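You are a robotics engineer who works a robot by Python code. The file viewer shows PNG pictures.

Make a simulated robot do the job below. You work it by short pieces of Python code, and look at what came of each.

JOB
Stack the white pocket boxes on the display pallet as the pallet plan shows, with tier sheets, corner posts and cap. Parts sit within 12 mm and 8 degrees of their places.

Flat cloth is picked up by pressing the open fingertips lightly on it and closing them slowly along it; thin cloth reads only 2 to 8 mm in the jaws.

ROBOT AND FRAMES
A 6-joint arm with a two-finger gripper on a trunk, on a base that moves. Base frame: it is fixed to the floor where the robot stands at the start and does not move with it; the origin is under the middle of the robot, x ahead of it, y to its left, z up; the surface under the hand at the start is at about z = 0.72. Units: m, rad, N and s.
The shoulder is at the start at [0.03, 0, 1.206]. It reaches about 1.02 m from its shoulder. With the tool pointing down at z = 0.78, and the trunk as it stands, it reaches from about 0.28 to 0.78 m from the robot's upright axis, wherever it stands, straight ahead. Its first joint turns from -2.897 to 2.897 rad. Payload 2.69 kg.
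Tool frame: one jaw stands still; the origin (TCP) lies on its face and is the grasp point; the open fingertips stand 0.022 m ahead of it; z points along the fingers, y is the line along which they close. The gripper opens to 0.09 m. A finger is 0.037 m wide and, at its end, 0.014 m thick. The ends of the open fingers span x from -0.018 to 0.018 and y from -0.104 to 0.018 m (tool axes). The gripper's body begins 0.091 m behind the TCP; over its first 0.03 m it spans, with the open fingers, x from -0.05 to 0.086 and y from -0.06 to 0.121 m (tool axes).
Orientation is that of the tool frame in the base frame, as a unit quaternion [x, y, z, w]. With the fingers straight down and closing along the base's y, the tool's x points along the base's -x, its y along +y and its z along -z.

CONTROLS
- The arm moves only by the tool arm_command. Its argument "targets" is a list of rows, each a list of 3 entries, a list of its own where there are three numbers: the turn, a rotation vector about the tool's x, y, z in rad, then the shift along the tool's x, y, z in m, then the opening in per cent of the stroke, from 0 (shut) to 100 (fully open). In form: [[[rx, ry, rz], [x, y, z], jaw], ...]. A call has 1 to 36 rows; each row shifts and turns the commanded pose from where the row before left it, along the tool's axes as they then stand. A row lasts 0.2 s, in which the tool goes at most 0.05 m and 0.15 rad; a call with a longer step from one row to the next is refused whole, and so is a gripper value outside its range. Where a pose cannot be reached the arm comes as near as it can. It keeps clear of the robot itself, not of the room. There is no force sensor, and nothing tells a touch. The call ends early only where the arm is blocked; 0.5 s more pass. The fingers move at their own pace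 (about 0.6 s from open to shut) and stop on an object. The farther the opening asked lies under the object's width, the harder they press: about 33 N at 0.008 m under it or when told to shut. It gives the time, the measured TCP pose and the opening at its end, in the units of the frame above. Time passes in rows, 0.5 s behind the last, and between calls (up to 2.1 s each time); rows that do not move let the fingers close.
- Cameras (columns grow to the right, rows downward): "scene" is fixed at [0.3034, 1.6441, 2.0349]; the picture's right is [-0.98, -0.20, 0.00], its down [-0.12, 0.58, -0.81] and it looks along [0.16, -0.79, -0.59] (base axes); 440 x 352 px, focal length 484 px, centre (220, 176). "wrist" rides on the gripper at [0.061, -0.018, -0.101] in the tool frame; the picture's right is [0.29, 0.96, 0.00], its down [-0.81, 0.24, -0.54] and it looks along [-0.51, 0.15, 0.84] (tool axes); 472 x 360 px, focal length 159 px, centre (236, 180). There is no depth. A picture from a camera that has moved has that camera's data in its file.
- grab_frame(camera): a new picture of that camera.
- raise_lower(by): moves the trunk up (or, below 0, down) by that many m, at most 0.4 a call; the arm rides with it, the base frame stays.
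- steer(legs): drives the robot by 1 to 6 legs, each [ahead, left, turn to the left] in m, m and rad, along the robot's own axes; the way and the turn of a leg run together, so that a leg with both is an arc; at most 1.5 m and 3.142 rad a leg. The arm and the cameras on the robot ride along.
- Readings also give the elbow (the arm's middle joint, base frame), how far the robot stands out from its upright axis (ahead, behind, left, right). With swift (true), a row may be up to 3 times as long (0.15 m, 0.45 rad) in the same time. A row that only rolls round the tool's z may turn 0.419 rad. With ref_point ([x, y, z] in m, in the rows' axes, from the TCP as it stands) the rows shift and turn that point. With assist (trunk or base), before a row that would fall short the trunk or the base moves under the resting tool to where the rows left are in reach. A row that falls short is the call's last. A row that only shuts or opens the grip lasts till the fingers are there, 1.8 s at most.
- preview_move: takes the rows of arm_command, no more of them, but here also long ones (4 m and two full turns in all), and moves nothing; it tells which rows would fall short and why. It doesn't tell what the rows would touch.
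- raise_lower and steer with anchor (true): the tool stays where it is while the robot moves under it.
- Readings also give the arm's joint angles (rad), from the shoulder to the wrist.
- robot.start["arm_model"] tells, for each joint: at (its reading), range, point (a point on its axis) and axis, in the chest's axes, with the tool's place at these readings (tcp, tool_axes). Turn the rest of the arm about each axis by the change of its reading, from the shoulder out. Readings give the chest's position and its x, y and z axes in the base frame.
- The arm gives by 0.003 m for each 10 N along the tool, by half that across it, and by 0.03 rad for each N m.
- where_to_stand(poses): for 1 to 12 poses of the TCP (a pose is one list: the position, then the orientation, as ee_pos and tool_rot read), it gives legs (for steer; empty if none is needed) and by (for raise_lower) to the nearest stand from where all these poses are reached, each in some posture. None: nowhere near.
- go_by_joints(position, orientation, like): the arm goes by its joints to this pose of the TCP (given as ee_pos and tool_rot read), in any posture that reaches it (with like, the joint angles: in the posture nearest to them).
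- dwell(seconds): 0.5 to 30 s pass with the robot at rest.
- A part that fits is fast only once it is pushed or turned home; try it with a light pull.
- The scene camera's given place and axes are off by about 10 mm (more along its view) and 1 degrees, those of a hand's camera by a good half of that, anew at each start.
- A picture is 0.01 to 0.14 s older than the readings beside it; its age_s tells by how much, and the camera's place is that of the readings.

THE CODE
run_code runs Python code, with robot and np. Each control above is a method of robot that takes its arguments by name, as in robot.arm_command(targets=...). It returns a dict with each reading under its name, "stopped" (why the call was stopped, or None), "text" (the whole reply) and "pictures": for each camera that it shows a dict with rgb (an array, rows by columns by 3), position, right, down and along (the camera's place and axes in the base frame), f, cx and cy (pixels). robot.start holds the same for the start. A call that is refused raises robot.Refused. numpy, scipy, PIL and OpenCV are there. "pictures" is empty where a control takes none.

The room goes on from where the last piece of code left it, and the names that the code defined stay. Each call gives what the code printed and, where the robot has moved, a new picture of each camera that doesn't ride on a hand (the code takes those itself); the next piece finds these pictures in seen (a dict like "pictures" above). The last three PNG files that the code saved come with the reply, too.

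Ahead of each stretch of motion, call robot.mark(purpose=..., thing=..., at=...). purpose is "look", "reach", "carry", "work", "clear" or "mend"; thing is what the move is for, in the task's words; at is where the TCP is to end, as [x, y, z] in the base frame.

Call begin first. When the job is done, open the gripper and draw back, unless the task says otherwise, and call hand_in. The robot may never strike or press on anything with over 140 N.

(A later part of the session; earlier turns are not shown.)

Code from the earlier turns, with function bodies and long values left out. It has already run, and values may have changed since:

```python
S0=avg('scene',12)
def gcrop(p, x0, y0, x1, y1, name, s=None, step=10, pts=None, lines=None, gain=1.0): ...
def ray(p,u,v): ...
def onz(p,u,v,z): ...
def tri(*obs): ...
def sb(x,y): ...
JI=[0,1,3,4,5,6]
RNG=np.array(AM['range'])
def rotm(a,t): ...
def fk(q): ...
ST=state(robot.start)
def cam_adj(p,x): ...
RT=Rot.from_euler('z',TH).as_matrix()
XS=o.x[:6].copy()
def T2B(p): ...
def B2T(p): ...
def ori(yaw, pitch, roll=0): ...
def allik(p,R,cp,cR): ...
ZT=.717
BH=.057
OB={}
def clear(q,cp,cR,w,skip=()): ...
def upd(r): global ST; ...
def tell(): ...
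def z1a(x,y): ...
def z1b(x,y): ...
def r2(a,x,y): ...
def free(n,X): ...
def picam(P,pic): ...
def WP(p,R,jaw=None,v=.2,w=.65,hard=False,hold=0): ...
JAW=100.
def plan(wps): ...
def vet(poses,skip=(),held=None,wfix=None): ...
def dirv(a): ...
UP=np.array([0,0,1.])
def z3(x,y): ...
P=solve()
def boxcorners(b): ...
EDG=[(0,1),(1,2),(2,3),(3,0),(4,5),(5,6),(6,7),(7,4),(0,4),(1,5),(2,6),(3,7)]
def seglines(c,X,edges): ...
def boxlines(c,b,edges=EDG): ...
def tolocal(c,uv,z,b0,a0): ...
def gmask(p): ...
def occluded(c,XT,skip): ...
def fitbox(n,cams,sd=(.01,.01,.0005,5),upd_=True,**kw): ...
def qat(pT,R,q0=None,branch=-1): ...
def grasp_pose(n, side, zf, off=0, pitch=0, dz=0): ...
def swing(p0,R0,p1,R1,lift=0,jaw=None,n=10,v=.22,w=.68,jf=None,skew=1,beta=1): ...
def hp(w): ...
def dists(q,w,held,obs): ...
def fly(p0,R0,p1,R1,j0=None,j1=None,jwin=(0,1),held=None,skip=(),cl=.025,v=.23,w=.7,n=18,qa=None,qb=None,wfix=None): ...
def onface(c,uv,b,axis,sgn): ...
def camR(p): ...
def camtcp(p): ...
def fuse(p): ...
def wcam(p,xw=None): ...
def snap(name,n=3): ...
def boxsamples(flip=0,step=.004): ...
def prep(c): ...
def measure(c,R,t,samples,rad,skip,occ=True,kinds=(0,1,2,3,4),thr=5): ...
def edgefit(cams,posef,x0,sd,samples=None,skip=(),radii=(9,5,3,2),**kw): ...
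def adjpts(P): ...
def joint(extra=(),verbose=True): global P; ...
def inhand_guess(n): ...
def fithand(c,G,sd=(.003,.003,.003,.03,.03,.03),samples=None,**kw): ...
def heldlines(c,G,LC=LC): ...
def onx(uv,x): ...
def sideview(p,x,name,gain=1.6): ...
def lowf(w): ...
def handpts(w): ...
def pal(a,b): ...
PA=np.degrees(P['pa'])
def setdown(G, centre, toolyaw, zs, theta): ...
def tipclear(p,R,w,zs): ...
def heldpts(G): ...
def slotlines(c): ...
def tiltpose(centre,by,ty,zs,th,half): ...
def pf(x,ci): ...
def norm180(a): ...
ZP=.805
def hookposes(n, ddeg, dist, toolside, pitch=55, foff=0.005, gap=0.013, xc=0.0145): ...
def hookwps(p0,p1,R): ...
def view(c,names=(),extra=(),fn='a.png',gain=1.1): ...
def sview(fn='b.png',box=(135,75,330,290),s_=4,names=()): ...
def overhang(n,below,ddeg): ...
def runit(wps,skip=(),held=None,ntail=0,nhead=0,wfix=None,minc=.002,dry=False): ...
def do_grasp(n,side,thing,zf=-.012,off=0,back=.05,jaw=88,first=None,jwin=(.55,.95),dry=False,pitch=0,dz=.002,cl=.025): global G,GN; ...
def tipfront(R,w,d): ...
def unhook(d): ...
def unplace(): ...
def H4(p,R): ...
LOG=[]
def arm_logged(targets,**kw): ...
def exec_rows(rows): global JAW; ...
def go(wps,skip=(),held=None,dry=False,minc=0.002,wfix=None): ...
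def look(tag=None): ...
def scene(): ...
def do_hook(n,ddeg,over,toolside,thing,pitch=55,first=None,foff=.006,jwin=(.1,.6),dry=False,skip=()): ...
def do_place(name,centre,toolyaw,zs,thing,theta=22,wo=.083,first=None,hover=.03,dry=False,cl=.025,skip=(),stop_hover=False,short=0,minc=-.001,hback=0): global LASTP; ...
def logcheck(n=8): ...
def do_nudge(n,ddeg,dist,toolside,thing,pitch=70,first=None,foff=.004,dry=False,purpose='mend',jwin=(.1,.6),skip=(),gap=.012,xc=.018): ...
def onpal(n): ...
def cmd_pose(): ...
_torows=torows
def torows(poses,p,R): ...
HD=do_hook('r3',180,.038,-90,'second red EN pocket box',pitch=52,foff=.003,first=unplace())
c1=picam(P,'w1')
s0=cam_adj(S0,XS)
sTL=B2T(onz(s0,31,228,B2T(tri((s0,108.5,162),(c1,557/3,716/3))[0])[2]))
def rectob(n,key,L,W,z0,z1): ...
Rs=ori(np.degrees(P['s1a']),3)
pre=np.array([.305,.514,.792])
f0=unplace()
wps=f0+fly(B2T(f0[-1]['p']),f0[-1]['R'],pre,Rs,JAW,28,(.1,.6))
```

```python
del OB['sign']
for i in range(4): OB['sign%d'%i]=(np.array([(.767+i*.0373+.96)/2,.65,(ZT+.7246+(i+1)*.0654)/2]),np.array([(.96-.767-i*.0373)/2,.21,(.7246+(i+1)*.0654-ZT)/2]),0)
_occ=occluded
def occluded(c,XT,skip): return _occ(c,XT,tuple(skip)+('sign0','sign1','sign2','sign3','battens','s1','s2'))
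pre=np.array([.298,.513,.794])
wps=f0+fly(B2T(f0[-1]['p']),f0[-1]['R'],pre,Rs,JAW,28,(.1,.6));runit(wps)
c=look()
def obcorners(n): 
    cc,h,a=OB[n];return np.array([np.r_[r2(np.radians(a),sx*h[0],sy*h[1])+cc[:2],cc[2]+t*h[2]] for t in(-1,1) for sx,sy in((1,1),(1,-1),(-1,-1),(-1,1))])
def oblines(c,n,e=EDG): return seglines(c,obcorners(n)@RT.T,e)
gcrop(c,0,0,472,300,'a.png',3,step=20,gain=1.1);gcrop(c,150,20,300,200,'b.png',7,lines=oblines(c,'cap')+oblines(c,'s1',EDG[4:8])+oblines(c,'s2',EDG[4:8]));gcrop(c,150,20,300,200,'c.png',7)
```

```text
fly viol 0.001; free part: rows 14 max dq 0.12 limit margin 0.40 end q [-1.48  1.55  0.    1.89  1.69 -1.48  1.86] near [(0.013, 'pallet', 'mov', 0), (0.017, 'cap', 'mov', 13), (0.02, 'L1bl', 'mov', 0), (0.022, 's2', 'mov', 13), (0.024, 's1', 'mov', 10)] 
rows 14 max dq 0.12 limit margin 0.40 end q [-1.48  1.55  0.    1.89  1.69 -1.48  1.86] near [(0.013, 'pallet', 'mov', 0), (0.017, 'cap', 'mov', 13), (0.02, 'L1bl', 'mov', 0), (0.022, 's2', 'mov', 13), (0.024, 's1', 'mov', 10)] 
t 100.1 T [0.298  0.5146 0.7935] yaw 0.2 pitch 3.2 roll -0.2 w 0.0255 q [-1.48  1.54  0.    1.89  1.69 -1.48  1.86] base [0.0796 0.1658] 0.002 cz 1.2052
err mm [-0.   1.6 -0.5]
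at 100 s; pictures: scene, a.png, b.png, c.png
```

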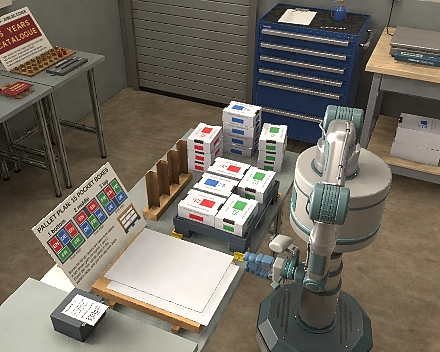

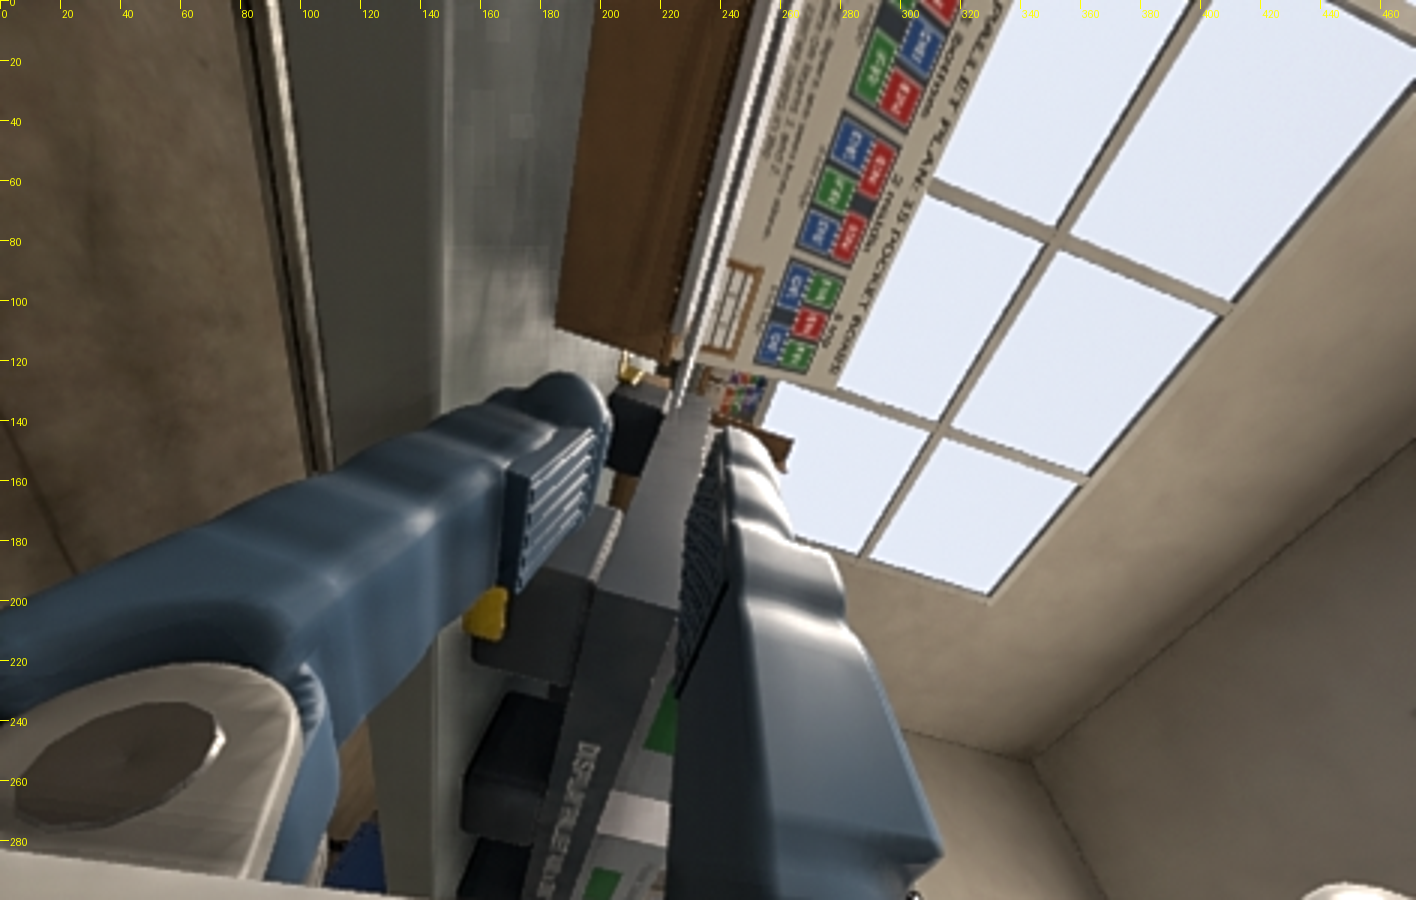

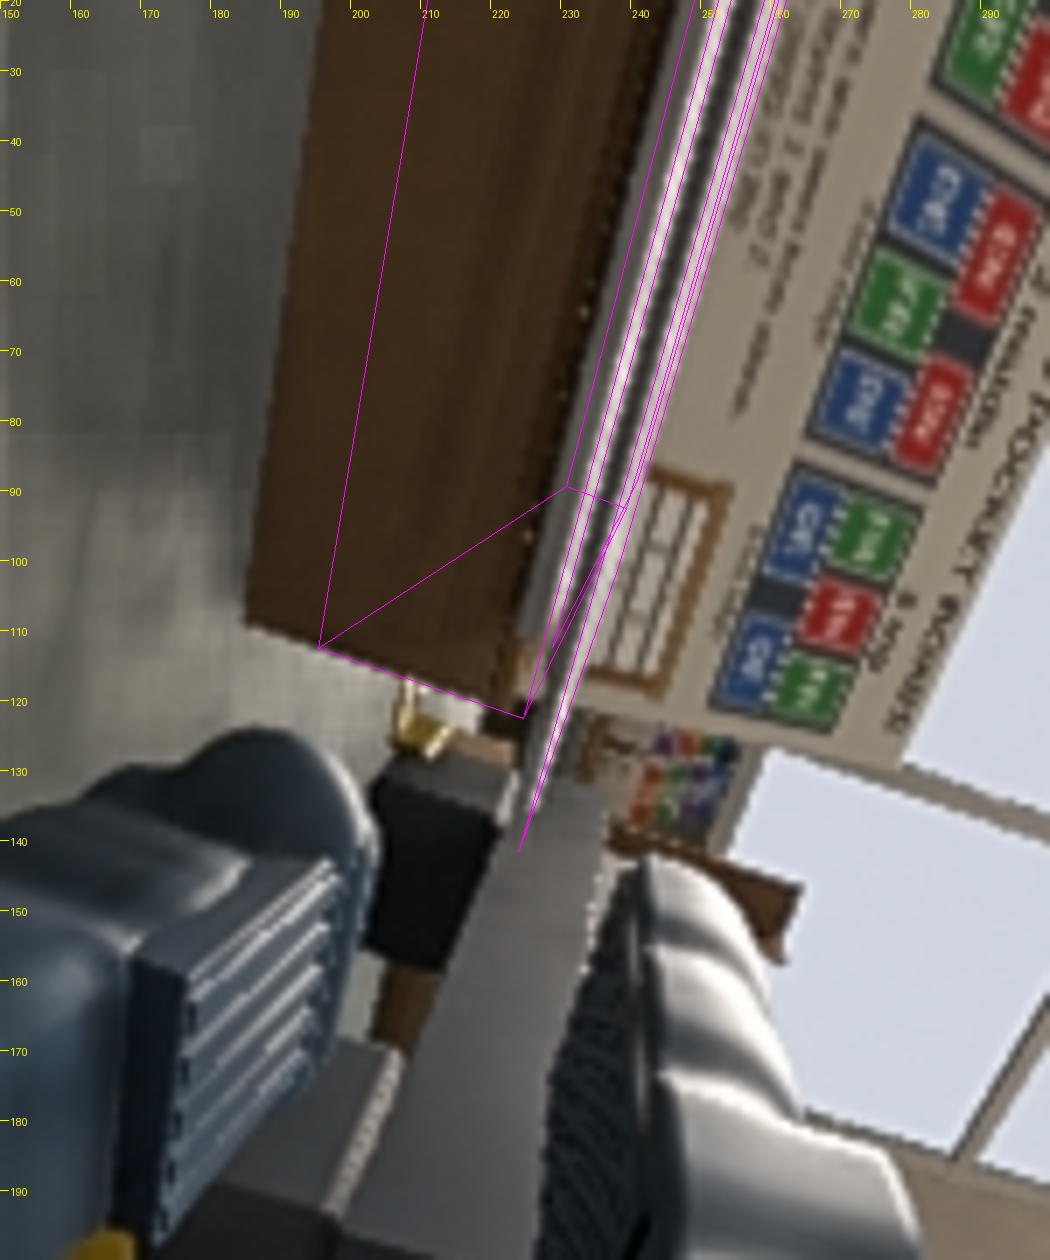

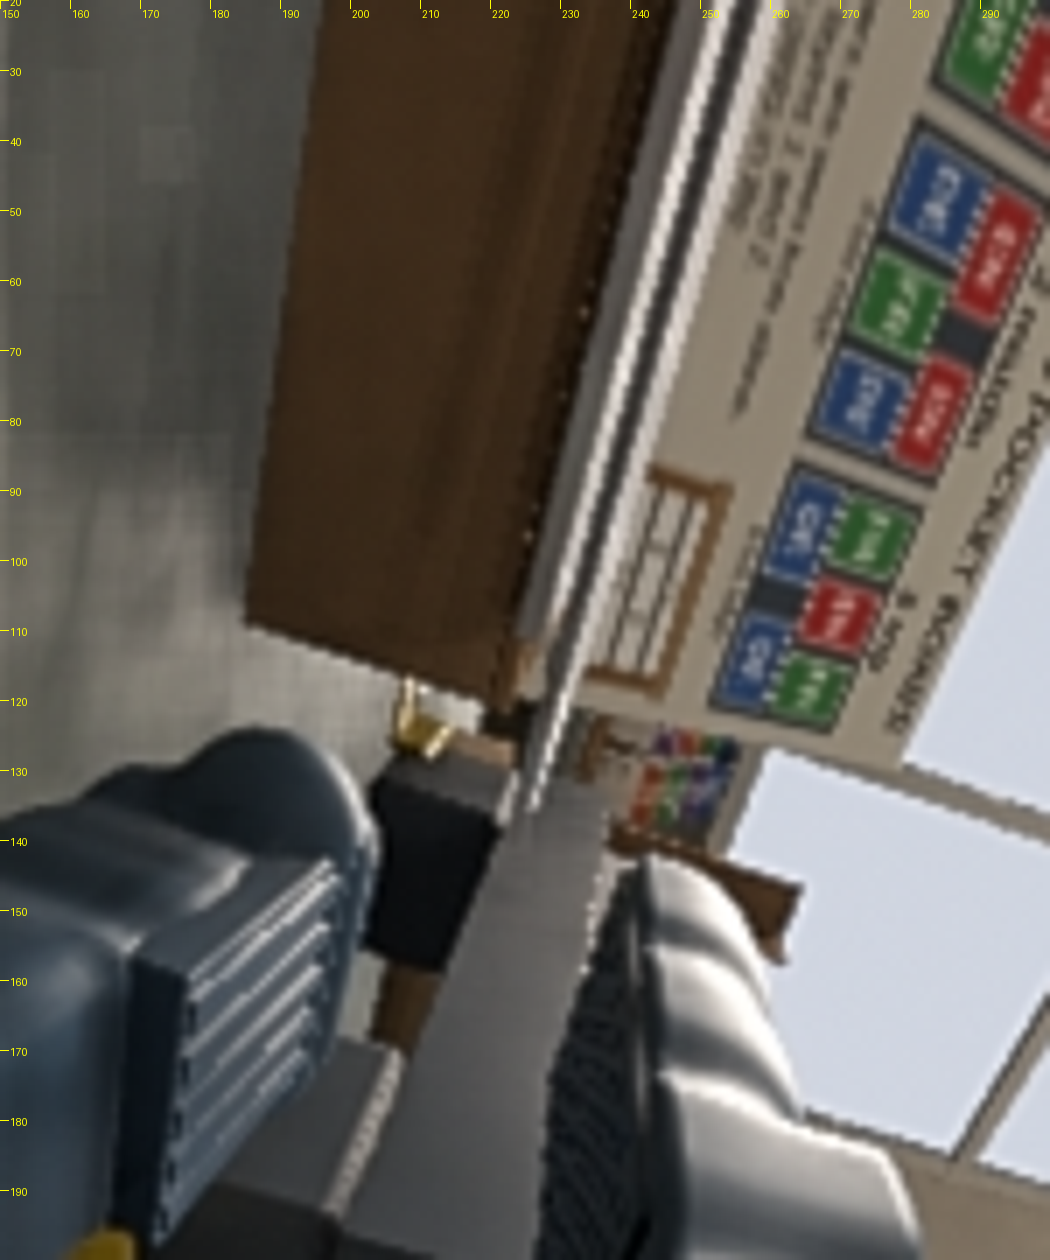

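```python
def onplane(c,uv,axis,val):
    o,dd=ray(c,*uv);o=B2T(o);dd=B2T(dd);return o+dd*(val-o[axis])/dd[axis]
def zz(x,y): return (150+x/7,20+y/7)
print(obcorners('cap')[2],obcorners('s1')[6],obcorners('s2')[6],B2T(c['position']))
ucap=obcorners('cap')[2][0]
print('cap bottom right',onplane(c,zz(245,624),0,ucap),'cap side',onplane(c,zz(480,700),0,ucap),'cap top right',onplane(c,zz(517,712),0,ucap))
us1=obcorners('s1')[6][0]
for xy in[(523,838),(533,803),(585,640),(600,625),(660,370),(678,370)]: print('s1',onplane(c,zz(*xy),0,us1))
us2=obcorners('s2')[6][0]
for xy in[(548,632),(615,370),(636,370)]: print('s2',onplane(c,zz(*xy),0,us2))
```

```text
[0.341  0.5356 0.75  ] [0.3542 0.514  0.781 ] [0.3192 0.5488 0.779 ] [0.1922 0.571  0.7841]
cap bottom right [0.341  0.5355 0.7407] cap side [0.341  0.536  0.7711] cap top right [0.341  0.5361 0.776 ]
s1 [0.3542 0.5159 0.781 ]
s1 [0.3542 0.5214 0.7809]
s1 [0.3542 0.545  0.7816]
s1 [0.3542 0.5474 0.783 ]
s1 [0.3542 0.5767 0.7812]
s1 [0.3542 0.5774 0.7833]
s2 [0.3192 0.5501 0.7782]
s2 [0.3192 0.5742 0.7778]
s2 [0.3192 0.5748 0.7797]
at 100 s; pictures: none, as the robot has not moved
```

```python
OB['cap']=(np.array([OB['cap'][0][0],OB['cap'][0][1],.7586]),np.array([.199,.149,.018]),OB['cap'][2]);OB['battens'][0][2]=.73;OB['battens'][1][2]=.011
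rectob('s2','s2',.372,.272,.777,.7795);rectob('s1','s1',.372,.272,.7798,.7823)
ya=np.degrees(P['s1a']);Rs=ori(ya,0);pg=np.array([.379,.5162,.7838])
wps=[WP([.325,.5157,.7895],ori(ya,1),26,v=.08),WP(pg+[-.008,0,.004],Rs,24,v=.08),WP(pg,Rs,24,v=.05,hard=True)]
poses=plan(wps);vet(poses);exec_rows(torows(poses,ST['p'],ST['R'])+[[[0,0,0],[0,0,0],0]])
c=look();gcrop(c,0,0,472,300,'a.png',3,step=20,gain=1.1,lines=oblines(c,'s1',EDG[4:8]));print(B2T(ST['p']))
```

```text
rows 7 max dq 0.04 limit margin 0.41 end q [-1.23  1.6   0.    1.82  1.47 -1.6   1.85] near [(-0.001, 'battens', 'mov', 6), (0.001, 's1', 'fix', 6), (0.002, 'cap', 'mov', 2), (0.01, 'table', 'mov', 6), (0.018, 's2', 'mov', 1)] 
t 102.4 T [0.3793 0.5171 0.7838] yaw 0.7 pitch 0.2 roll -0.0 w 0.0034 q [-1.24  1.6   0.    1.83  1.47 -1.6   1.86] base [0.0795 0.1658] 0.002 cz 1.2068
[0.379  0.5167 0.7841]
at 102 s; pictures: scene, a.png
```

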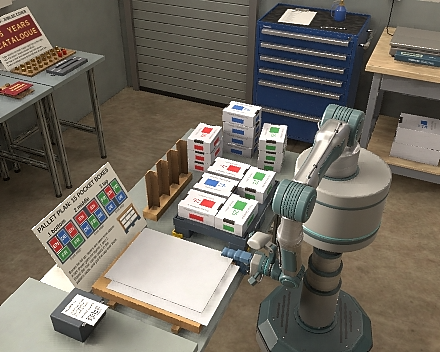

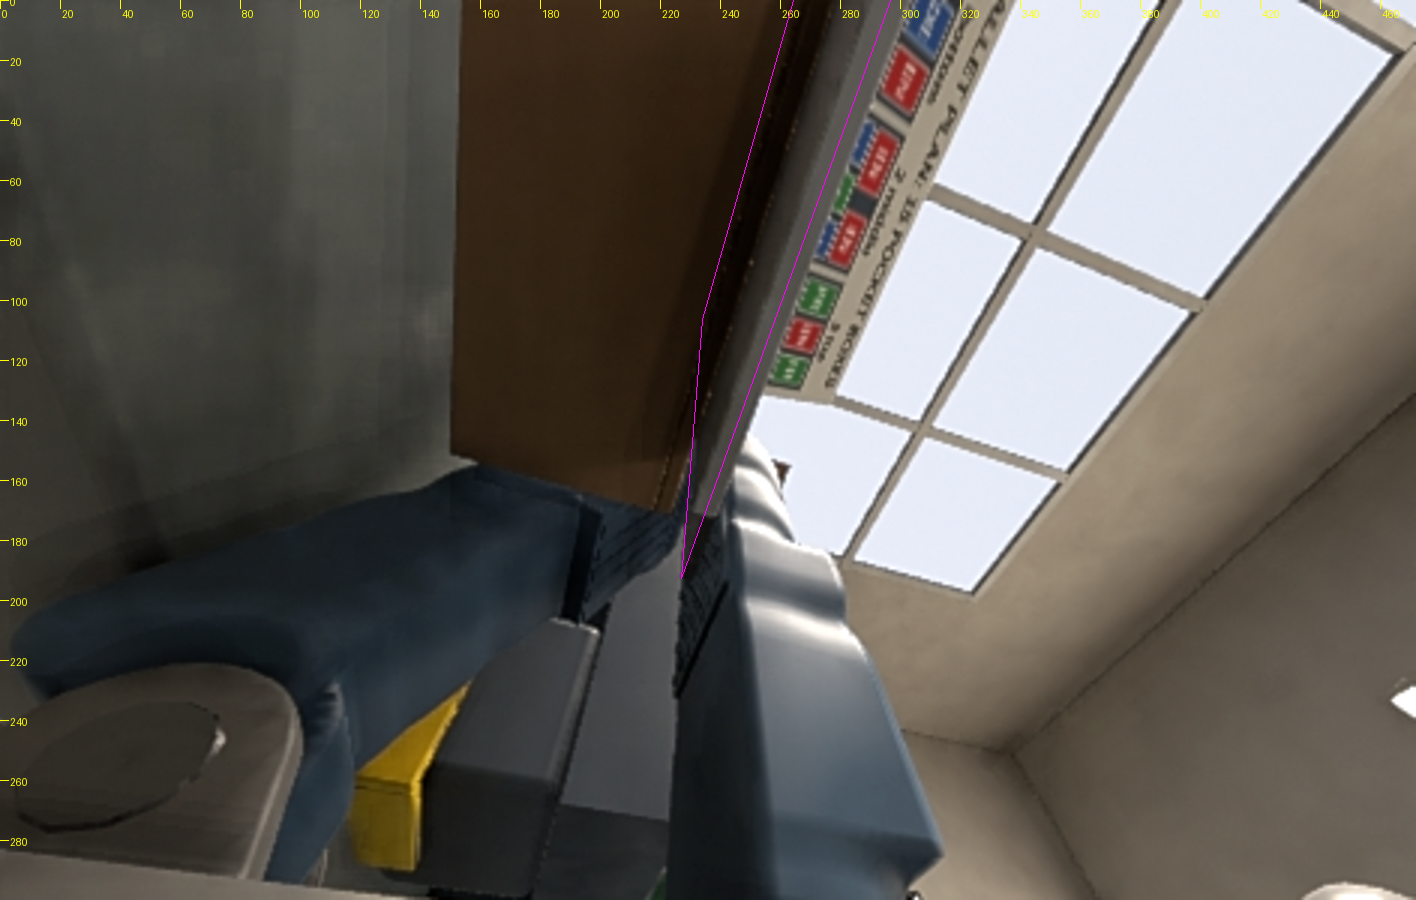

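```python
def sheet_inhand(n):
    cc,h,a=OB[n];Rb=RT@rotm(UP,np.radians(a));return ST['R'].T@Rb,ST['R'].T@(T2B(cc+[0,0,h[2]])-ST['p'])
GS=sheet_inhand('s1');GS[1][1]=0;print(GS)
SL,SW,STH=.372,.272,.0028
LS=np.array([[sx*SL/2,sy*SW/2,t] for t in(-STH,0) for sx,sy in((1,1),(1,-1),(-1,-1),(-1,1))])
del OB['s1']
robot.mark(purpose='carry',thing='first tier sheet onto layer 1',at=T2B([.36,.41,.866]).tolist())
here=B2T(ST['p']);go([WP(here+[0,-.001,.03],ST['R'],0,v=.06)],skip=('battens',),minc=-.002)
c=look();s=scene();X=(LS@GS[0].T+GS[1])@c['tR'].T+c['tp']
gcrop(c,0,0,472,300,'a.png',3,step=20,gain=1.1,lines=seglines(c,X,EDG[:4]));gcrop(s,85,200,270,345,'b.png',7,lines=seglines(s,X,EDG[4:8]))
```

```text
(array([[-0.0054,  1.    , -0.0002],
       [ 0.0043,  0.0002,  1.    ],
       [ 1.    ,  0.0054, -0.0043]]), array([0.1326, 0.    , 0.1619]))
rows 4 max dq 0.03 limit margin 0.41 end q [-1.23  1.53  0.    1.91  1.46 -1.6   1.87] near [(0.002, 'cap', 'mov', 0), (0.015, 's2', 'mov', 0), (0.023, 'table', 'mov', 0), (0.052, 'pallet', 'mov', 3)] 
t 103.7 T [0.3797 0.5158 0.8135] yaw 0.7 pitch 0.0 roll 0.1 w 0.0034 q [-1.24  1.53  0.    1.91  1.47 -1.6   1.87] base [0.0795 0.1658] 0.002 cz 1.2068
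err mm [ 0.7  0.1 -0.6]
at 104 s; pictures: scene, a.png, b.png
```

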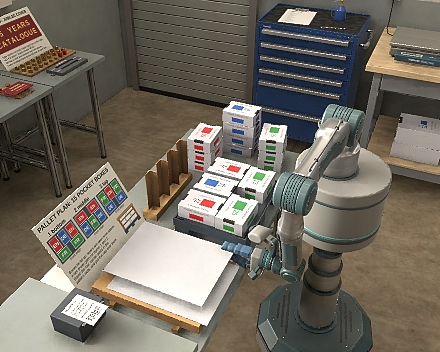

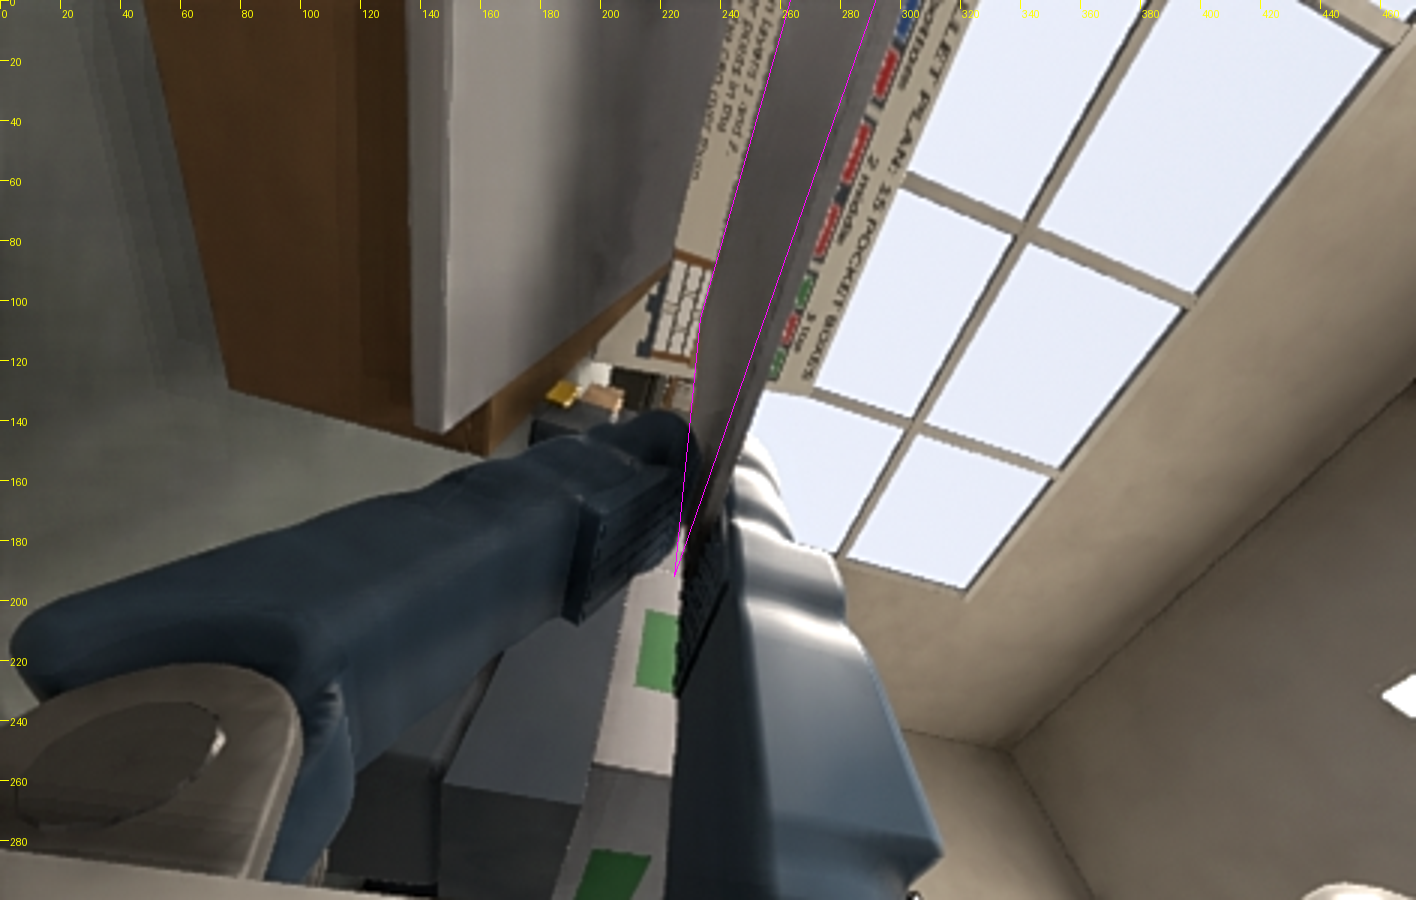

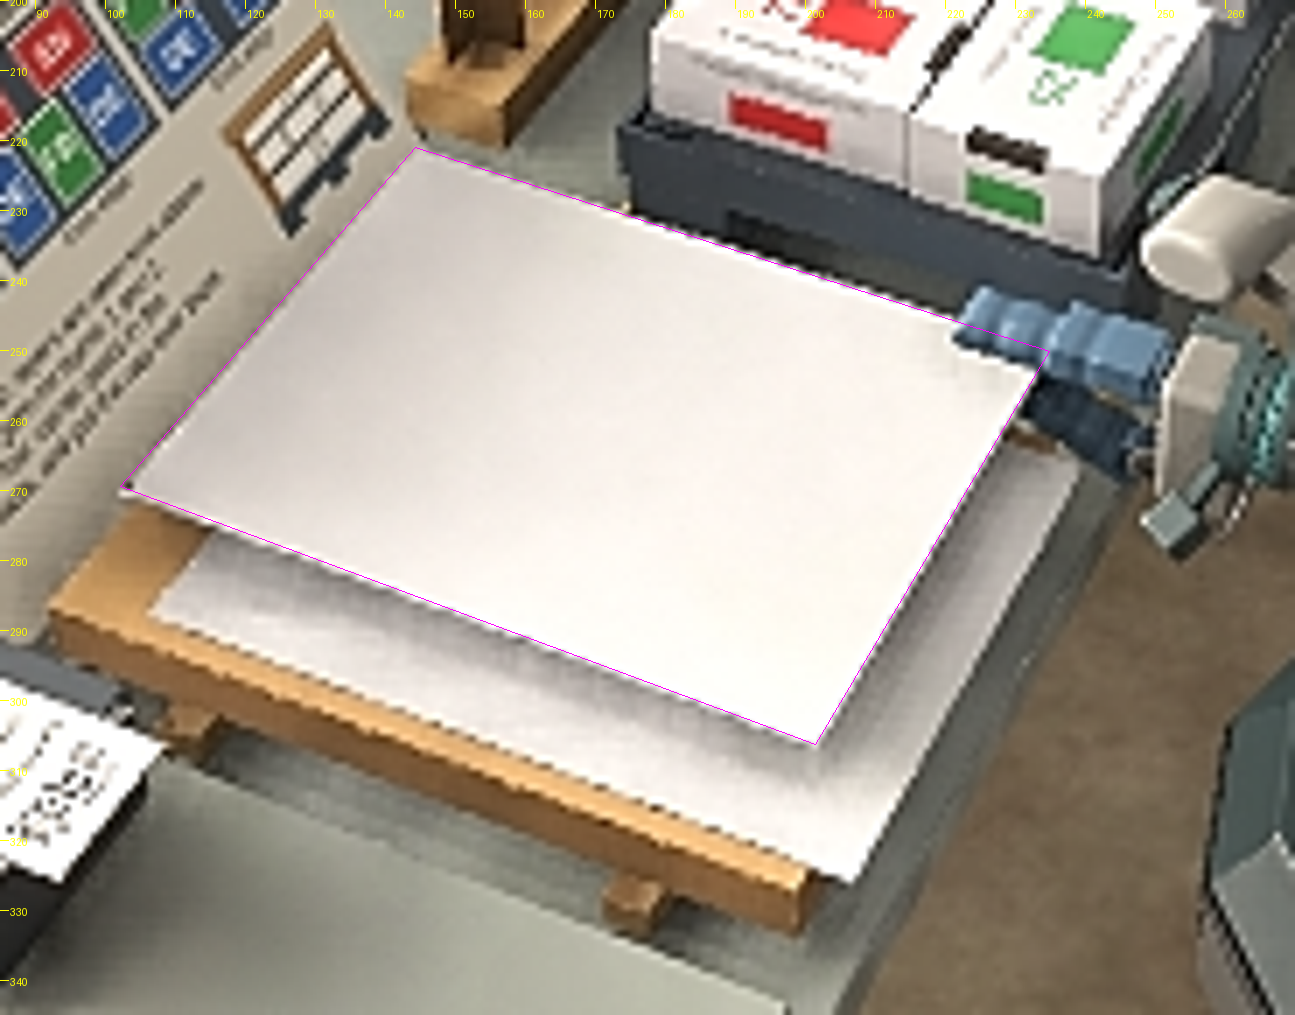

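```python
def rectpts(L,W,z0,z1,n=7):
    return np.array([[x,y,z] for x in np.linspace(-L/2,L/2,n) for y in np.linspace(-W/2,W/2,n) for z in(z0,z1) if z==z0 or abs(x)==L/2 or abs(y)==W/2])
STH=.003
HS=rectpts(SL,SW,-STH,0)@GS[0].T+GS[1]
def sheetpose(GS,centre,yaw,ztop,pitch=0):
    Rb=RT@rotm(dirv(yaw+90),np.radians(pitch))@rotm(UP,np.radians(yaw));R=Rb@GS[0].T;return B2T(T2B(np.r_[centre,ztop])-R@GS[1]),R
ZL1=ZP+BH
psd,Rsd=sheetpose(GS,pal(-.022,0),-90+PA,ZL1+STH+.001);print(psd)
here=B2T(ST['p'])
wps=fly(here,ST['R'],psd+UP*.018,Rsd,0,held=HS,wfix=.003,v=.15,w=.45,cl=.025)
poses=plan(wps);vet(poses,held=HS,wfix=.003)
for p_,R_,j in poses[::2]: print(B2T(p_),B2T(R_[:,1]))
print(clear(qat(psd,Rsd),ST['cp'],ST['cR'],.02)[:3])
```

```text
[0.336  0.4065 0.8668]
fly viol 0.000; rows 19 max dq 0.08 limit margin 0.19 end q [-0.88  1.38  0.    1.57  2.67 -1.74  1.48] near [(0.006, 'L1fl', 'mov', 18), (0.012, 'cap', 'mov', 0), (0.019, 'L1bl', 'HELD', 18), (0.019, 'L1bm', 'HELD', 18), (0.019, 'L1br', 'HELD', 18)] 
[0.3804 0.5108 0.8248] [-0.0152  0.008   0.9999]
[0.3837 0.4917 0.8645] [-0.0662  0.0363  0.9971]
[0.3847 0.4781 0.8898] [-0.1033  0.0494  0.9934]
[0.3828 0.469  0.9036] [-0.1242  0.051   0.9909]
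[0.3756 0.4605 0.9121] [-0.1233  0.0475  0.9912]
[0.3621 0.4492 0.9191] [-0.099   0.0403  0.9943]
[0.3456 0.4348 0.9231] [-0.0621  0.0299  0.9976]
[0.3341 0.4212 0.9185] [-0.0298  0.0177  0.9994]
[0.3326 0.4117 0.9021] [-0.0099  0.0056  0.9999]
[0.336  0.4065 0.8848] [ 0.0002 -0.0043  1.    ]
[(0.005, 'L1fl', 'mov'), (0.013, 'pallet', 'mov'), (0.024, 's2', 'hinge')]
at 104 s; pictures: none, as the robot has not moved
```

```python
go(wps,held=HS,wfix=.003)
c=look();s=scene();X=(LS@GS[0].T+GS[1])@c['tR'].T+c['tp']
gcrop(c,0,0,472,300,'a.png',2,step=20,gain=1.1,lines=seglines(c,X,EDG[:4]));gcrop(s,160,135,300,260,'b.png',8,lines=seglines(s,X,EDG[4:8]))
```

```text
rows 19 max dq 0.08 limit margin 0.19 end q [-0.88  1.38  0.    1.57  2.67 -1.74  1.48] near [(0.006, 'L1fl', 'mov', 18), (0.012, 'cap', 'mov', 0), (0.019, 'L1bl', 'HELD', 18), (0.019, 'L1bm', 'HELD', 18), (0.019, 'L1br', 'HELD', 18)] 
t 107.9 T [0.3372 0.4071 0.8834] yaw -89.0 pitch 0.2 roll -0.0 w 0.0034 q [-0.89  1.37  0.    1.58  2.67 -1.74  1.48] base [0.0795 0.1658] 0.002 cz 1.2073
err mm [ 1.2  0.6 -1.4]
at 108 s; pictures: scene, a.png, b.png
```

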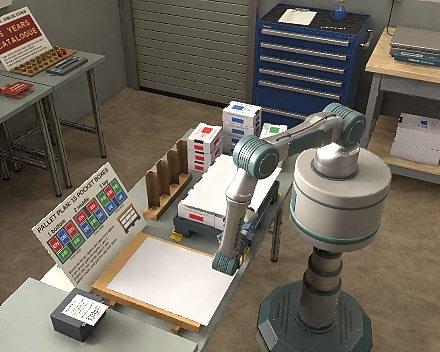

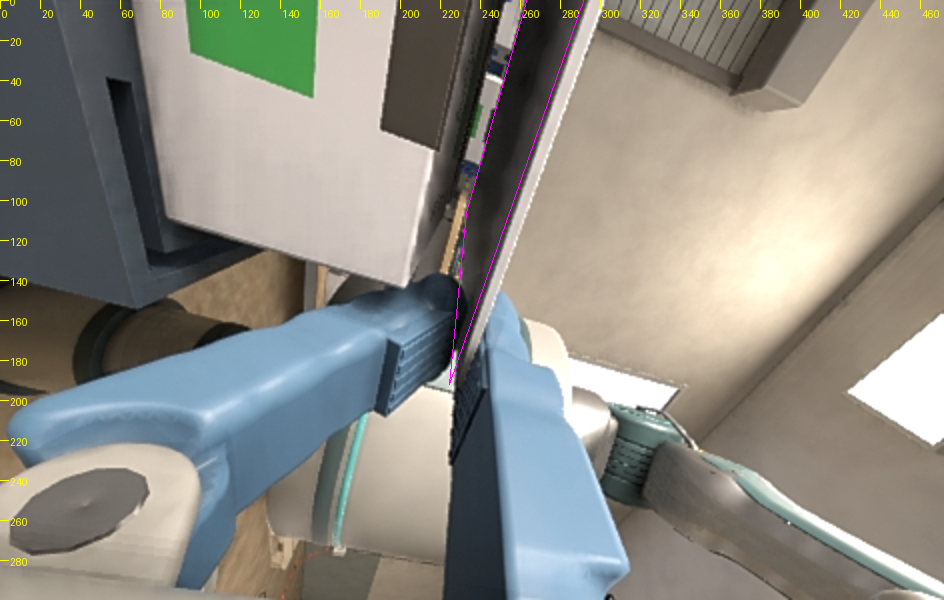

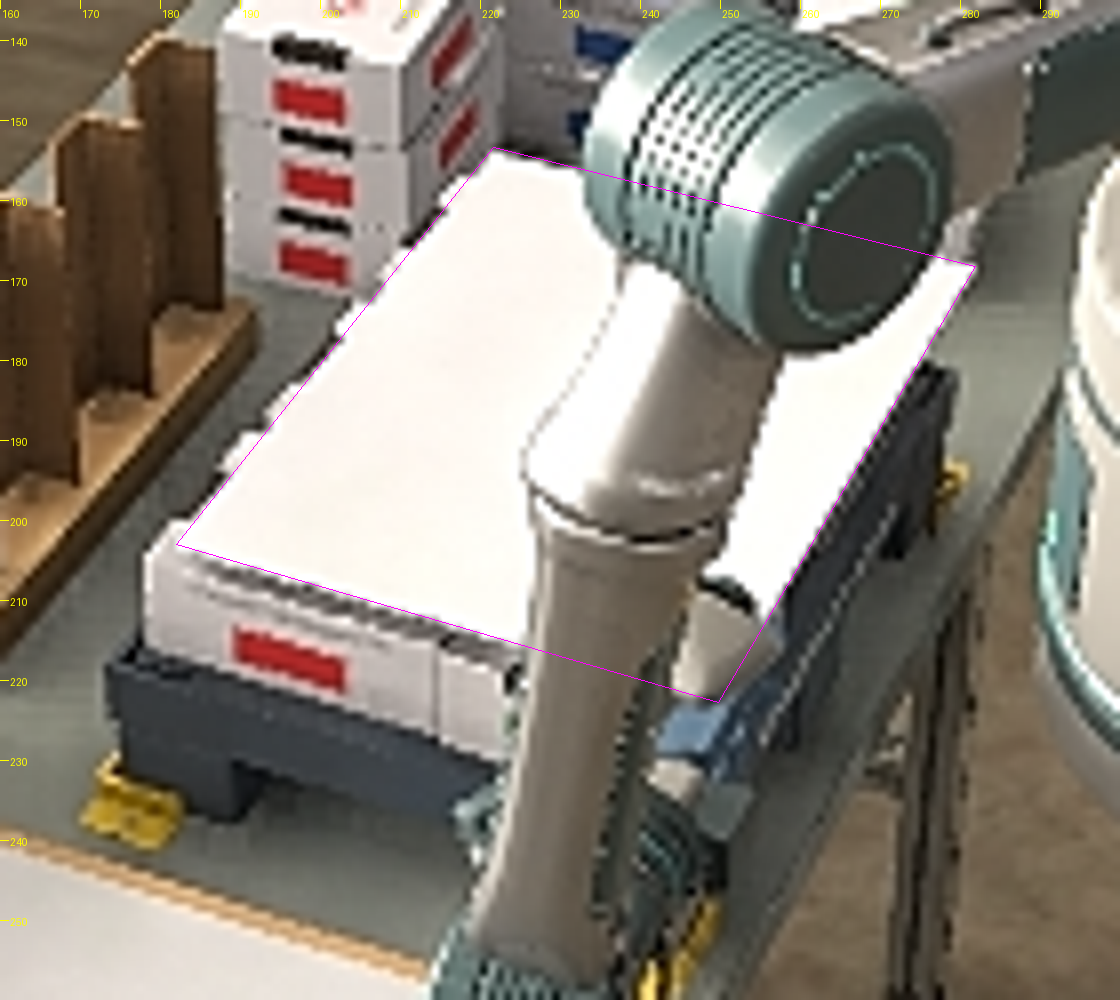

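```python
def flatsamples(L,W,step=.006,th=0):
    S=[];Z=[0,0,1]
    for s in(-1,1):
        for x in np.arange(-L/2+.006,L/2-.005,step): S.append(([x,s*W/2,0],[1,0,0],[0,s,0],Z,Z,0))
        for y in np.arange(-W/2+.006,W/2-.005,step): S.append(([s*L/2,y,0],[0,1,0],[s,0,0],Z,Z,0))
    return [np.array([s[i] for s in S],float) for i in range(6)]
SS=flatsamples(SL,SW)
def setsheet(n,u,v,ztop,yaw): OB[n]=(np.array([u,v,ztop-STH/2]),np.array([SL/2,SW/2,STH/2]),yaw)
def fitsheet(n,cams,sd=(.004,.004,1.),upd_=True,radii=(6,4,2)):
    cc,h,a=OB[n];zt=cc[2]+h[2]
    def posef(x,ci): return RT@rotm(UP,np.radians(x[2])),T2B([x[0],x[1],zt])
    x,info=edgefit(cams,posef,[cc[0],cc[1],a],sd,samples=SS,skip=(n,),radii=radii,thr=8)
    print(n,'on pallet',np.round(r2(-P['pa'],*(x[:2]-[P['pu'],P['pv']])),4),'yaw %.2f'%(x[2]-PA),'table',np.round(x[:2],4),info['inl'],info['n'],info['med'],np.round(info['sd']*[1000,1000,1],1))
    if upd_: setsheet(n,x[0],x[1],zt,x[2])
    return x,info
W_slotNL=c
exec_rows(torows(plan([WP(psd,Rsd,0,v=.04,hard=True)]),ST['p'],ST['R'])+[[[0,0,0],[0,0,0],0],[[0,0,0],[0,0,0],18]])
c=look();setsheet('s1',*pal(-.022,0),ZL1+STH,-90+PA);s=scene();fitsheet('s1',[s],upd_=True)
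Rp=ori(-90+PA,55);xc=.0175
p1=np.r_[pal(-SW/2-xc,.003-.003),ZL1-.003];p0=p1-dirv(PA)*.033
robot.mark(purpose='work',thing='first tier sheet: push it home',at=T2B(p1).tolist())
f0=[WP(B2T(ST['p'])+[-.026,.004,.004],ST['R'],18,v=.08)]
wps=f0+fly(B2T(f0[0]['p']),ST['R'],p0,Rp,18,0,(.3,.8),cl=.018)+[WP(p0+(p1-p0)*.15,Rp,0,v=.05),WP(p1,Rp,0,v=.05)]
runit(wps,ntail=4,dry=True)
```

```text
t 109.7 T [0.3372 0.4075 0.867 ] yaw -89.5 pitch 0.2 roll -0.0 w 0.0159 q [-0.88  1.42  0.    1.53  2.68 -1.74  1.49] base [0.0795 0.1658] 0.002 cz 1.2073
s1 on pallet [-0.0212  0.0022] yaw -89.70 table [0.4716 0.2485] 137 137 0.08 [2.2 3.  1.1]
fly viol 0.001; free part: rows 11 max dq 0.24 limit margin 0.07 end q [-0.57  0.9   0.    2.49  2.04 -0.46  1.92] near [(-0.008, 'self', 'body', 10), (0.003, 's1', 'fix', 0), (0.012, 'L1fl', 'mov', 0), (0.017, 'pallet', 'mov', 0), (0.025, 's2', 'hinge', 0)] 
every row is in reach
at 110 s; pictures: scene
```

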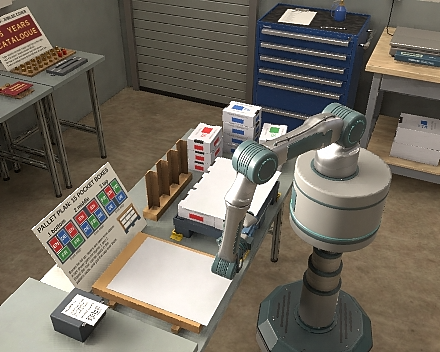

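```python
def reach(name,pT,R,baseT,dz=0,w=0.0,skip=()):
    cp=T2B([baseT[0],baseT[1],1.206+dz]);s=[q for q in allik(T2B(pT),R,cp,ST['cR']) if q[5]<0]
    if not s: print(name,'NO');return
    q=s[0];print(name,np.round(q[JI],2),'margin %.2f'%np.minimum(q-RNG[:,0],RNG[:,1]-q)[JI].min(),clear(q,cp,ST['cR'],w,skip)[:2])
for B in((.08,-.22),(.10,-.25)):
  print(B)
  reach('sheet push',(.31,.246,.86),ori(90,55),B)
  for k,z in((2,.885),(1,.828)):
    reach('r hook',(.835,-.06,z),ori(93,42),B);reach('r hook up',(.835,-.06,z+.04),ori(93,42),B);reach('r grasp',(.66,-.05,z+.007),ori(-2,0),B,w=.075,skip=('r2',))
    reach('r pre',(.61,-.05,z+.013),ori(-2,0),B,w=.075,skip=('r2',))
  reach('r place R',(.545,.14,.962),ori(0,27),B);reach('r place L',(.545,.35,.962),ori(0,27),B)
  reach('b hook',(.64,-.155,.942),ori(0,38),B);reach('b grasp',(.64,-.325,.949),ori(90,0),B);reach('b pre',(.64,-.375,.955),ori(90,0),B);reach('b0 pre',(.64,-.40,.785),ori(90,0),B)
  reach('b place L',(.436,.335,.962),ori(90,27),B);reach('b place R',(.436,.08,.962),ori(90,27),B)
  reach('g hook',(.445,-.085,.885),ori(11,70),B);reach('g pre',(.50,-.35,.895),ori(101,0),B);reach('g0 pre',(.50,-.40,.785),ori(101,0),B)
  reach('g place',(.38,.246,.972),ori(0,22),B)
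```

```text
(0.08, -0.22)
sheet push [-0.77  0.89  2.24 -0.56 -0.61  1.58] margin 0.32 [(0.008, 's1', 'fix'), (0.031, 'L1fr', 'mov')]
r hook [ 0.27  1.43  0.74 -2.24 -1.24  2.62] margin 0.38 [(0.015, 'r2', 'mov'), (0.034, 'r1', 'mov')]
r hook up [ 0.27  1.35  0.81 -2.24 -1.25  2.64] margin 0.36 [(0.02, 'r2', 'mov'), (0.048, 'b3', 'cam')]
r grasp [-0.26  1.33  2.04  0.55 -1.76  1.69] margin 0.25 [(0.01, 'r1', 'mov'), (0.012, 'g2', 'body')]
r pre [-0.34  1.33  2.15  0.64 -1.84  1.77] margin 0.16 [(0.009, 'g2', 'body'), (0.021, 'L1br', 'cam')]
r hook [ 0.27  1.58  0.58 -2.24 -1.24  2.63] margin 0.37 [(0.0, 'r2', 'body'), (0.019, 'r1', 'mov')]
r hook up [ 0.27  1.47  0.71 -2.24 -1.23  2.62] margin 0.38 [(0.015, 'r2', 'mov'), (0.023, 'r1', 'mov')]
r grasp [-0.26  1.47  1.91  0.55 -1.77  1.69] margin 0.24 [(0.004, 'r1', 'fix'), (0.006, 'pallet', 'cam')]
r pre [-0.34  1.47  2.02  0.64 -1.85  1.78] margin 0.15 [(0.006, 'pallet', 'cam'), (0.009, 'g2', 'body')]
r place R [-0.76  0.87  2.15  1.06 -1.04  1.45] margin 0.42 [(0.075, 's1', 'mov'), (0.078, 'L1br', 'mov')]
r place L [-0.95  1.07  1.51  1.52 -0.97  0.93] margin 0.99 [(0.075, 's1', 'mov'), (0.078, 'L1bl', 'mov')]
b hook [ 0.07  0.79  2.36  0.17 -0.92  1.58] margin 0.20 [(0.015, 'b3', 'mov'), (0.031, 'b2', 'mov')]
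b grasp [ 0.82  1.38  1.21 -2.08 -1.87  2.05] margin 0.14 [(0.004, 'b3', 'mov'), (0.045, 'b2', 'mov')]
b pre [ 0.88  1.42  1.07 -2.11 -1.94  2.12] margin 0.06 [(0.054, 'b3', 'mov'), (0.079, 'b2', 'mov')]
b0 pre NO
b place L [-0.56  0.91  1.99 -0.88 -0.94  1.78] margin 0.57 [(0.075, 's1', 'mov'), (0.078, 'L1fl', 'mov')]
b place R [-0.    0.84  2.38 -1.29 -1.12  1.49] margin 0.19 [(0.075, 's1', 'mov'), (0.079, 'L1fr', 'mov')]
g hook [-0.17  0.72  2.57  0.16 -0.49  1.64] margin -0.00 [(0.011, 'g2', 'fix'), (0.031, 'g1', 'mov')]
g pre [ 0.94  1.41  1.38 -2.43 -1.84  1.8 ] margin 0.16 [(0.055, 'b2', 'mov'), (0.056, 'b3', 'mov')]
g0 pre [ 1.    1.76  0.88 -2.46 -1.98  1.88] margin 0.03 [(0.074, 'table', 'mov'), (0.089, 'b1', 'mov')]
g place [-1.22  0.92  2.01  1.54 -1.17  1.35] margin 0.55 [(0.083, 's1', 'mov'), (0.089, 'L1fl', 'mov')]
(0.1, -0.25)
sheet push [-0.85  0.9   2.2  -0.51 -0.57  1.61] margin 0.37 [(0.008, 's1', 'fix'), (0.031, 'L1fr', 'mov')]
r hook [ 0.23  1.36  0.91 -2.19 -1.15  2.57] margin 0.44 [(0.015, 'r2', 'mov'), (0.034, 'r1', 'mov')]
r hook up [ 0.23  1.28  0.96 -2.2  -1.17  2.59] margin 0.41 [(0.02, 'r2', 'mov'), (0.048, 'b3', 'cam')]
r grasp [-0.36  1.33  2.04  0.65 -1.75  1.71] margin 0.26 [(0.01, 'r1', 'mov'), (0.012, 'g2', 'body')]
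r pre [-0.45  1.33  2.14  0.75 -1.82  1.8 ] margin 0.19 [(0.009, 'g2', 'body'), (0.021, 'L1br', 'cam')]
r hook [ 0.23  1.49  0.79 -2.19 -1.15  2.55] margin 0.45 [(0.0, 'r2', 'body'), (0.019, 'r1', 'mov')]
r hook up [ 0.23  1.39  0.88 -2.19 -1.15  2.56] margin 0.44 [(0.015, 'r2', 'mov'), (0.023, 'r1', 'mov')]
r grasp [-0.36  1.47  1.91  0.65 -1.76  1.72] margin 0.25 [(0.004, 'r1', 'fix'), (0.006, 'pallet', 'cam')]
r pre [-0.45  1.47  2.01  0.76 -1.83  1.81] margin 0.18 [(0.006, 'pallet', 'cam'), (0.009, 'g2', 'body')]
r place R [-0.84  0.88  2.1   1.16 -1.03  1.41] margin 0.46 [(0.075, 's1', 'mov'), (0.078, 'L1br', 'mov')]
r place L [-1.    1.1   1.42  1.6  -1.    0.87] margin 0.96 [(0.075, 's1', 'mov'), (0.078, 'L1bl', 'mov')]
b hook [-0.03  0.79  2.4   0.26 -0.95  1.59] margin 0.17 [(0.015, 'b3', 'mov'), (0.031, 'b2', 'mov')]
b grasp [ 0.8   1.33  1.36 -2.08 -1.81  1.97] margin 0.20 [(0.004, 'b3', 'mov'), (0.045, 'b2', 'mov')]
b pre [ 0.86  1.36  1.24 -2.12 -1.88  2.03] margin 0.13 [(0.054, 'b3', 'mov'), (0.079, 'b2', 'mov')]
b0 pre [ 0.89  1.89  0.55 -2.1  -1.98  2.17] margin 0.03 [(0.076, 'table', 'mov'), (0.078, 'b1', 'mov')]
b place L [-0.63  0.92  1.97 -0.81 -0.91  1.78] margin 0.60 [(0.075, 's1', 'mov'), (0.078, 'L1fl', 'mov')]
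b place R [-0.11  0.84  2.4  -1.18 -1.14  1.46] margin 0.16 [(0.075, 's1', 'mov'), (0.079, 'L1fr', 'mov')]
g hook [-0.3   0.72  2.58  0.24 -0.5   1.69] margin -0.01 [(0.011, 'g2', 'fix'), (0.031, 'g1', 'mov')]
g pre [ 0.92  1.38  1.51 -2.43 -1.77  1.74] margin 0.24 [(0.055, 'b2', 'mov'), (0.056, 'b3', 'mov')]
g0 pre [ 0.99  1.69  1.08 -2.48 -1.87  1.8 ] margin 0.13 [(0.074, 'table', 'mov'), (0.089, 'b1', 'mov')]
g place [-1.26  0.95  1.92  1.62 -1.18  1.28] margin 0.64 [(0.083, 's1', 'mov'), (0.089, 'L1fl', 'mov')]
at 110 s; pictures: none, as the robot has not moved
```

```python
def drive(uT,vT,turn=0):
    b=ST['base'];d=T2B([uT,vT,0])[:2]-b[:2];c_,s_=np.cos(b[2]),np.sin(b[2])
    r=upd(robot.steer(legs=[[float(c_*d[0]+s_*d[1]),float(-s_*d[0]+c_*d[1]),float(turn)]]));LOG.clear();tell();return r
Rp=ori(90+PA,55);pA=np.array([.286,.662,.872])
p1=np.r_[pal(-SW/2-.0175,.003),ZL1-.003]
robot.mark(purpose='reach',thing='first tier sheet: push it home',at=T2B(p1-dirv(PA)*.03).tolist())
f0=[WP(B2T(ST['p'])+[-.008,.03,.002],ST['R'],18,v=.08),WP(B2T(ST['p'])+[-.02,.06,.008],ST['R'],18,v=.15)]
wps=f0+fly(B2T(f0[-1]['p']),ST['R'],pA,Rp,18,0,(.3,.8))
poses=plan(wps);vet(poses)
for p_,R_,j in poses[::3]: print(B2T(p_),B2T(R_[:,2]))
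runit(wps,minc=.0005)
```

```text
fly viol 0.000; rows 27 max dq 0.24 limit margin 0.14 end q [-0.85  0.87  0.    2.23 -0.52 -0.57  1.61] near [(0.003, 's1', 'fix', 0), (0.007, 'L1fl', 'mov', 0), (0.016, 'pallet', 'mov', 0), (0.024, 's2', 'hinge', 0), (0.057, 'cap', 'mov', 11)] 
[0.3346 0.4144 0.8677] [ 0.0092 -1.     -0.001 ]
[0.3174 0.4674 0.8749] [ 0.0671 -0.9977 -0.0124]
[0.3189 0.4856 0.8747] [ 0.4215 -0.902  -0.0939]
[0.3182 0.5119 0.8732] [ 0.7119 -0.6764 -0.1888]
[0.317  0.541  0.8714] [ 0.8762 -0.3644 -0.3154]
[0.318  0.5683 0.8701] [ 0.8761 -0.0432 -0.4801]
[0.3165 0.5939 0.869 ] [ 0.724   0.2285 -0.6508]
[0.3049 0.6248 0.8699] [ 0.4627  0.4458 -0.7663]
[0.2886 0.6555 0.8722] [ 0.1458  0.5709 -0.808 ]
free part: rows 27 max dq 0.24 limit margin 0.14 end q [-0.85  0.87  0.    2.23 -0.52 -0.57  1.61] near [(0.003, 's1', 'fix', 0), (0.007, 'L1fl', 'mov', 0), (0.016, 'pallet', 'mov', 0), (0.024, 's2', 'hinge', 0), (0.057, 'cap', 'mov', 11)] 
would fall short: row 3 (row 3: the arm would meet the robot's body; short by 0.01 m and 0.0 rad; another posture of the arm reaches the last pose; with assist the robot looks for a place from which the rows are in reach)
Traceback (most recent call last):
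  File "code60", line 12, in <module>
    runit(wps,minc=.0005)
    ~~~~~^^^^^^^^^^^^^^^^
  File "code35", line 16, in runit
    if not tx.startswith('every') or dry: print(tx);assert dry;return
                                                           ^^^
AssertionError
at 110 s; pictures: scene
```

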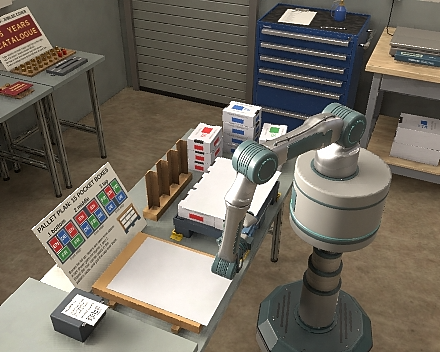

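```python
import re
def fkpose(q): t,R,_,_=fk(q);return ST['cp']+ST['cR']@t,ST['cR']@R
def probe(q7):
    q=ST['q'].copy();poses=[];qs=[]
    q1=q.copy();q1[5]=-1.6;q1[6]=q7
    for s in np.linspace(0,1,9)[1:]: qs.append(q+(q1-q)*s)
    for a in np.arange(-1.615,-2.0,-.015): qq=q1.copy();qq[5]=a;qs.append(qq)
    p0,R0=fkpose(q);poses=[fkpose(x)+(18,) for x in qs]
    tx=robot.preview_move(targets=_torows(poses,p0,R0))['text'];m=re.search(r'\(row (\d+): ([^;]*)',tx)
    return (round(qs[int(m.group(1))-1][5],3),m.group(2)) if m else tx
for q7 in(.6,.9,1.1,1.3,1.45,1.57,1.7,1.85,2.0,2.2,2.5): print(q7,probe(q7))
```

```text
0.6 every row is in reach
0.9 every row is in reach
1.1 (np.float64(-1.99), "the arm would meet the robot's body")
1.3 (np.float64(-1.885), "the arm would meet the robot's body")
1.45 (np.float64(-1.84), "the arm would meet the robot's body")
1.57 (np.float64(-1.84), "the arm would meet the robot's body")
1.7 (np.float64(-1.84), "the arm would meet the robot's body")
1.85 (np.float64(-1.885), "the arm would meet the robot's body")
2.0 (np.float64(-1.96), "the arm would meet the robot's body")
2.2 every row is in reach
2.5 every row is in reach
at 110 s; pictures: scene
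```

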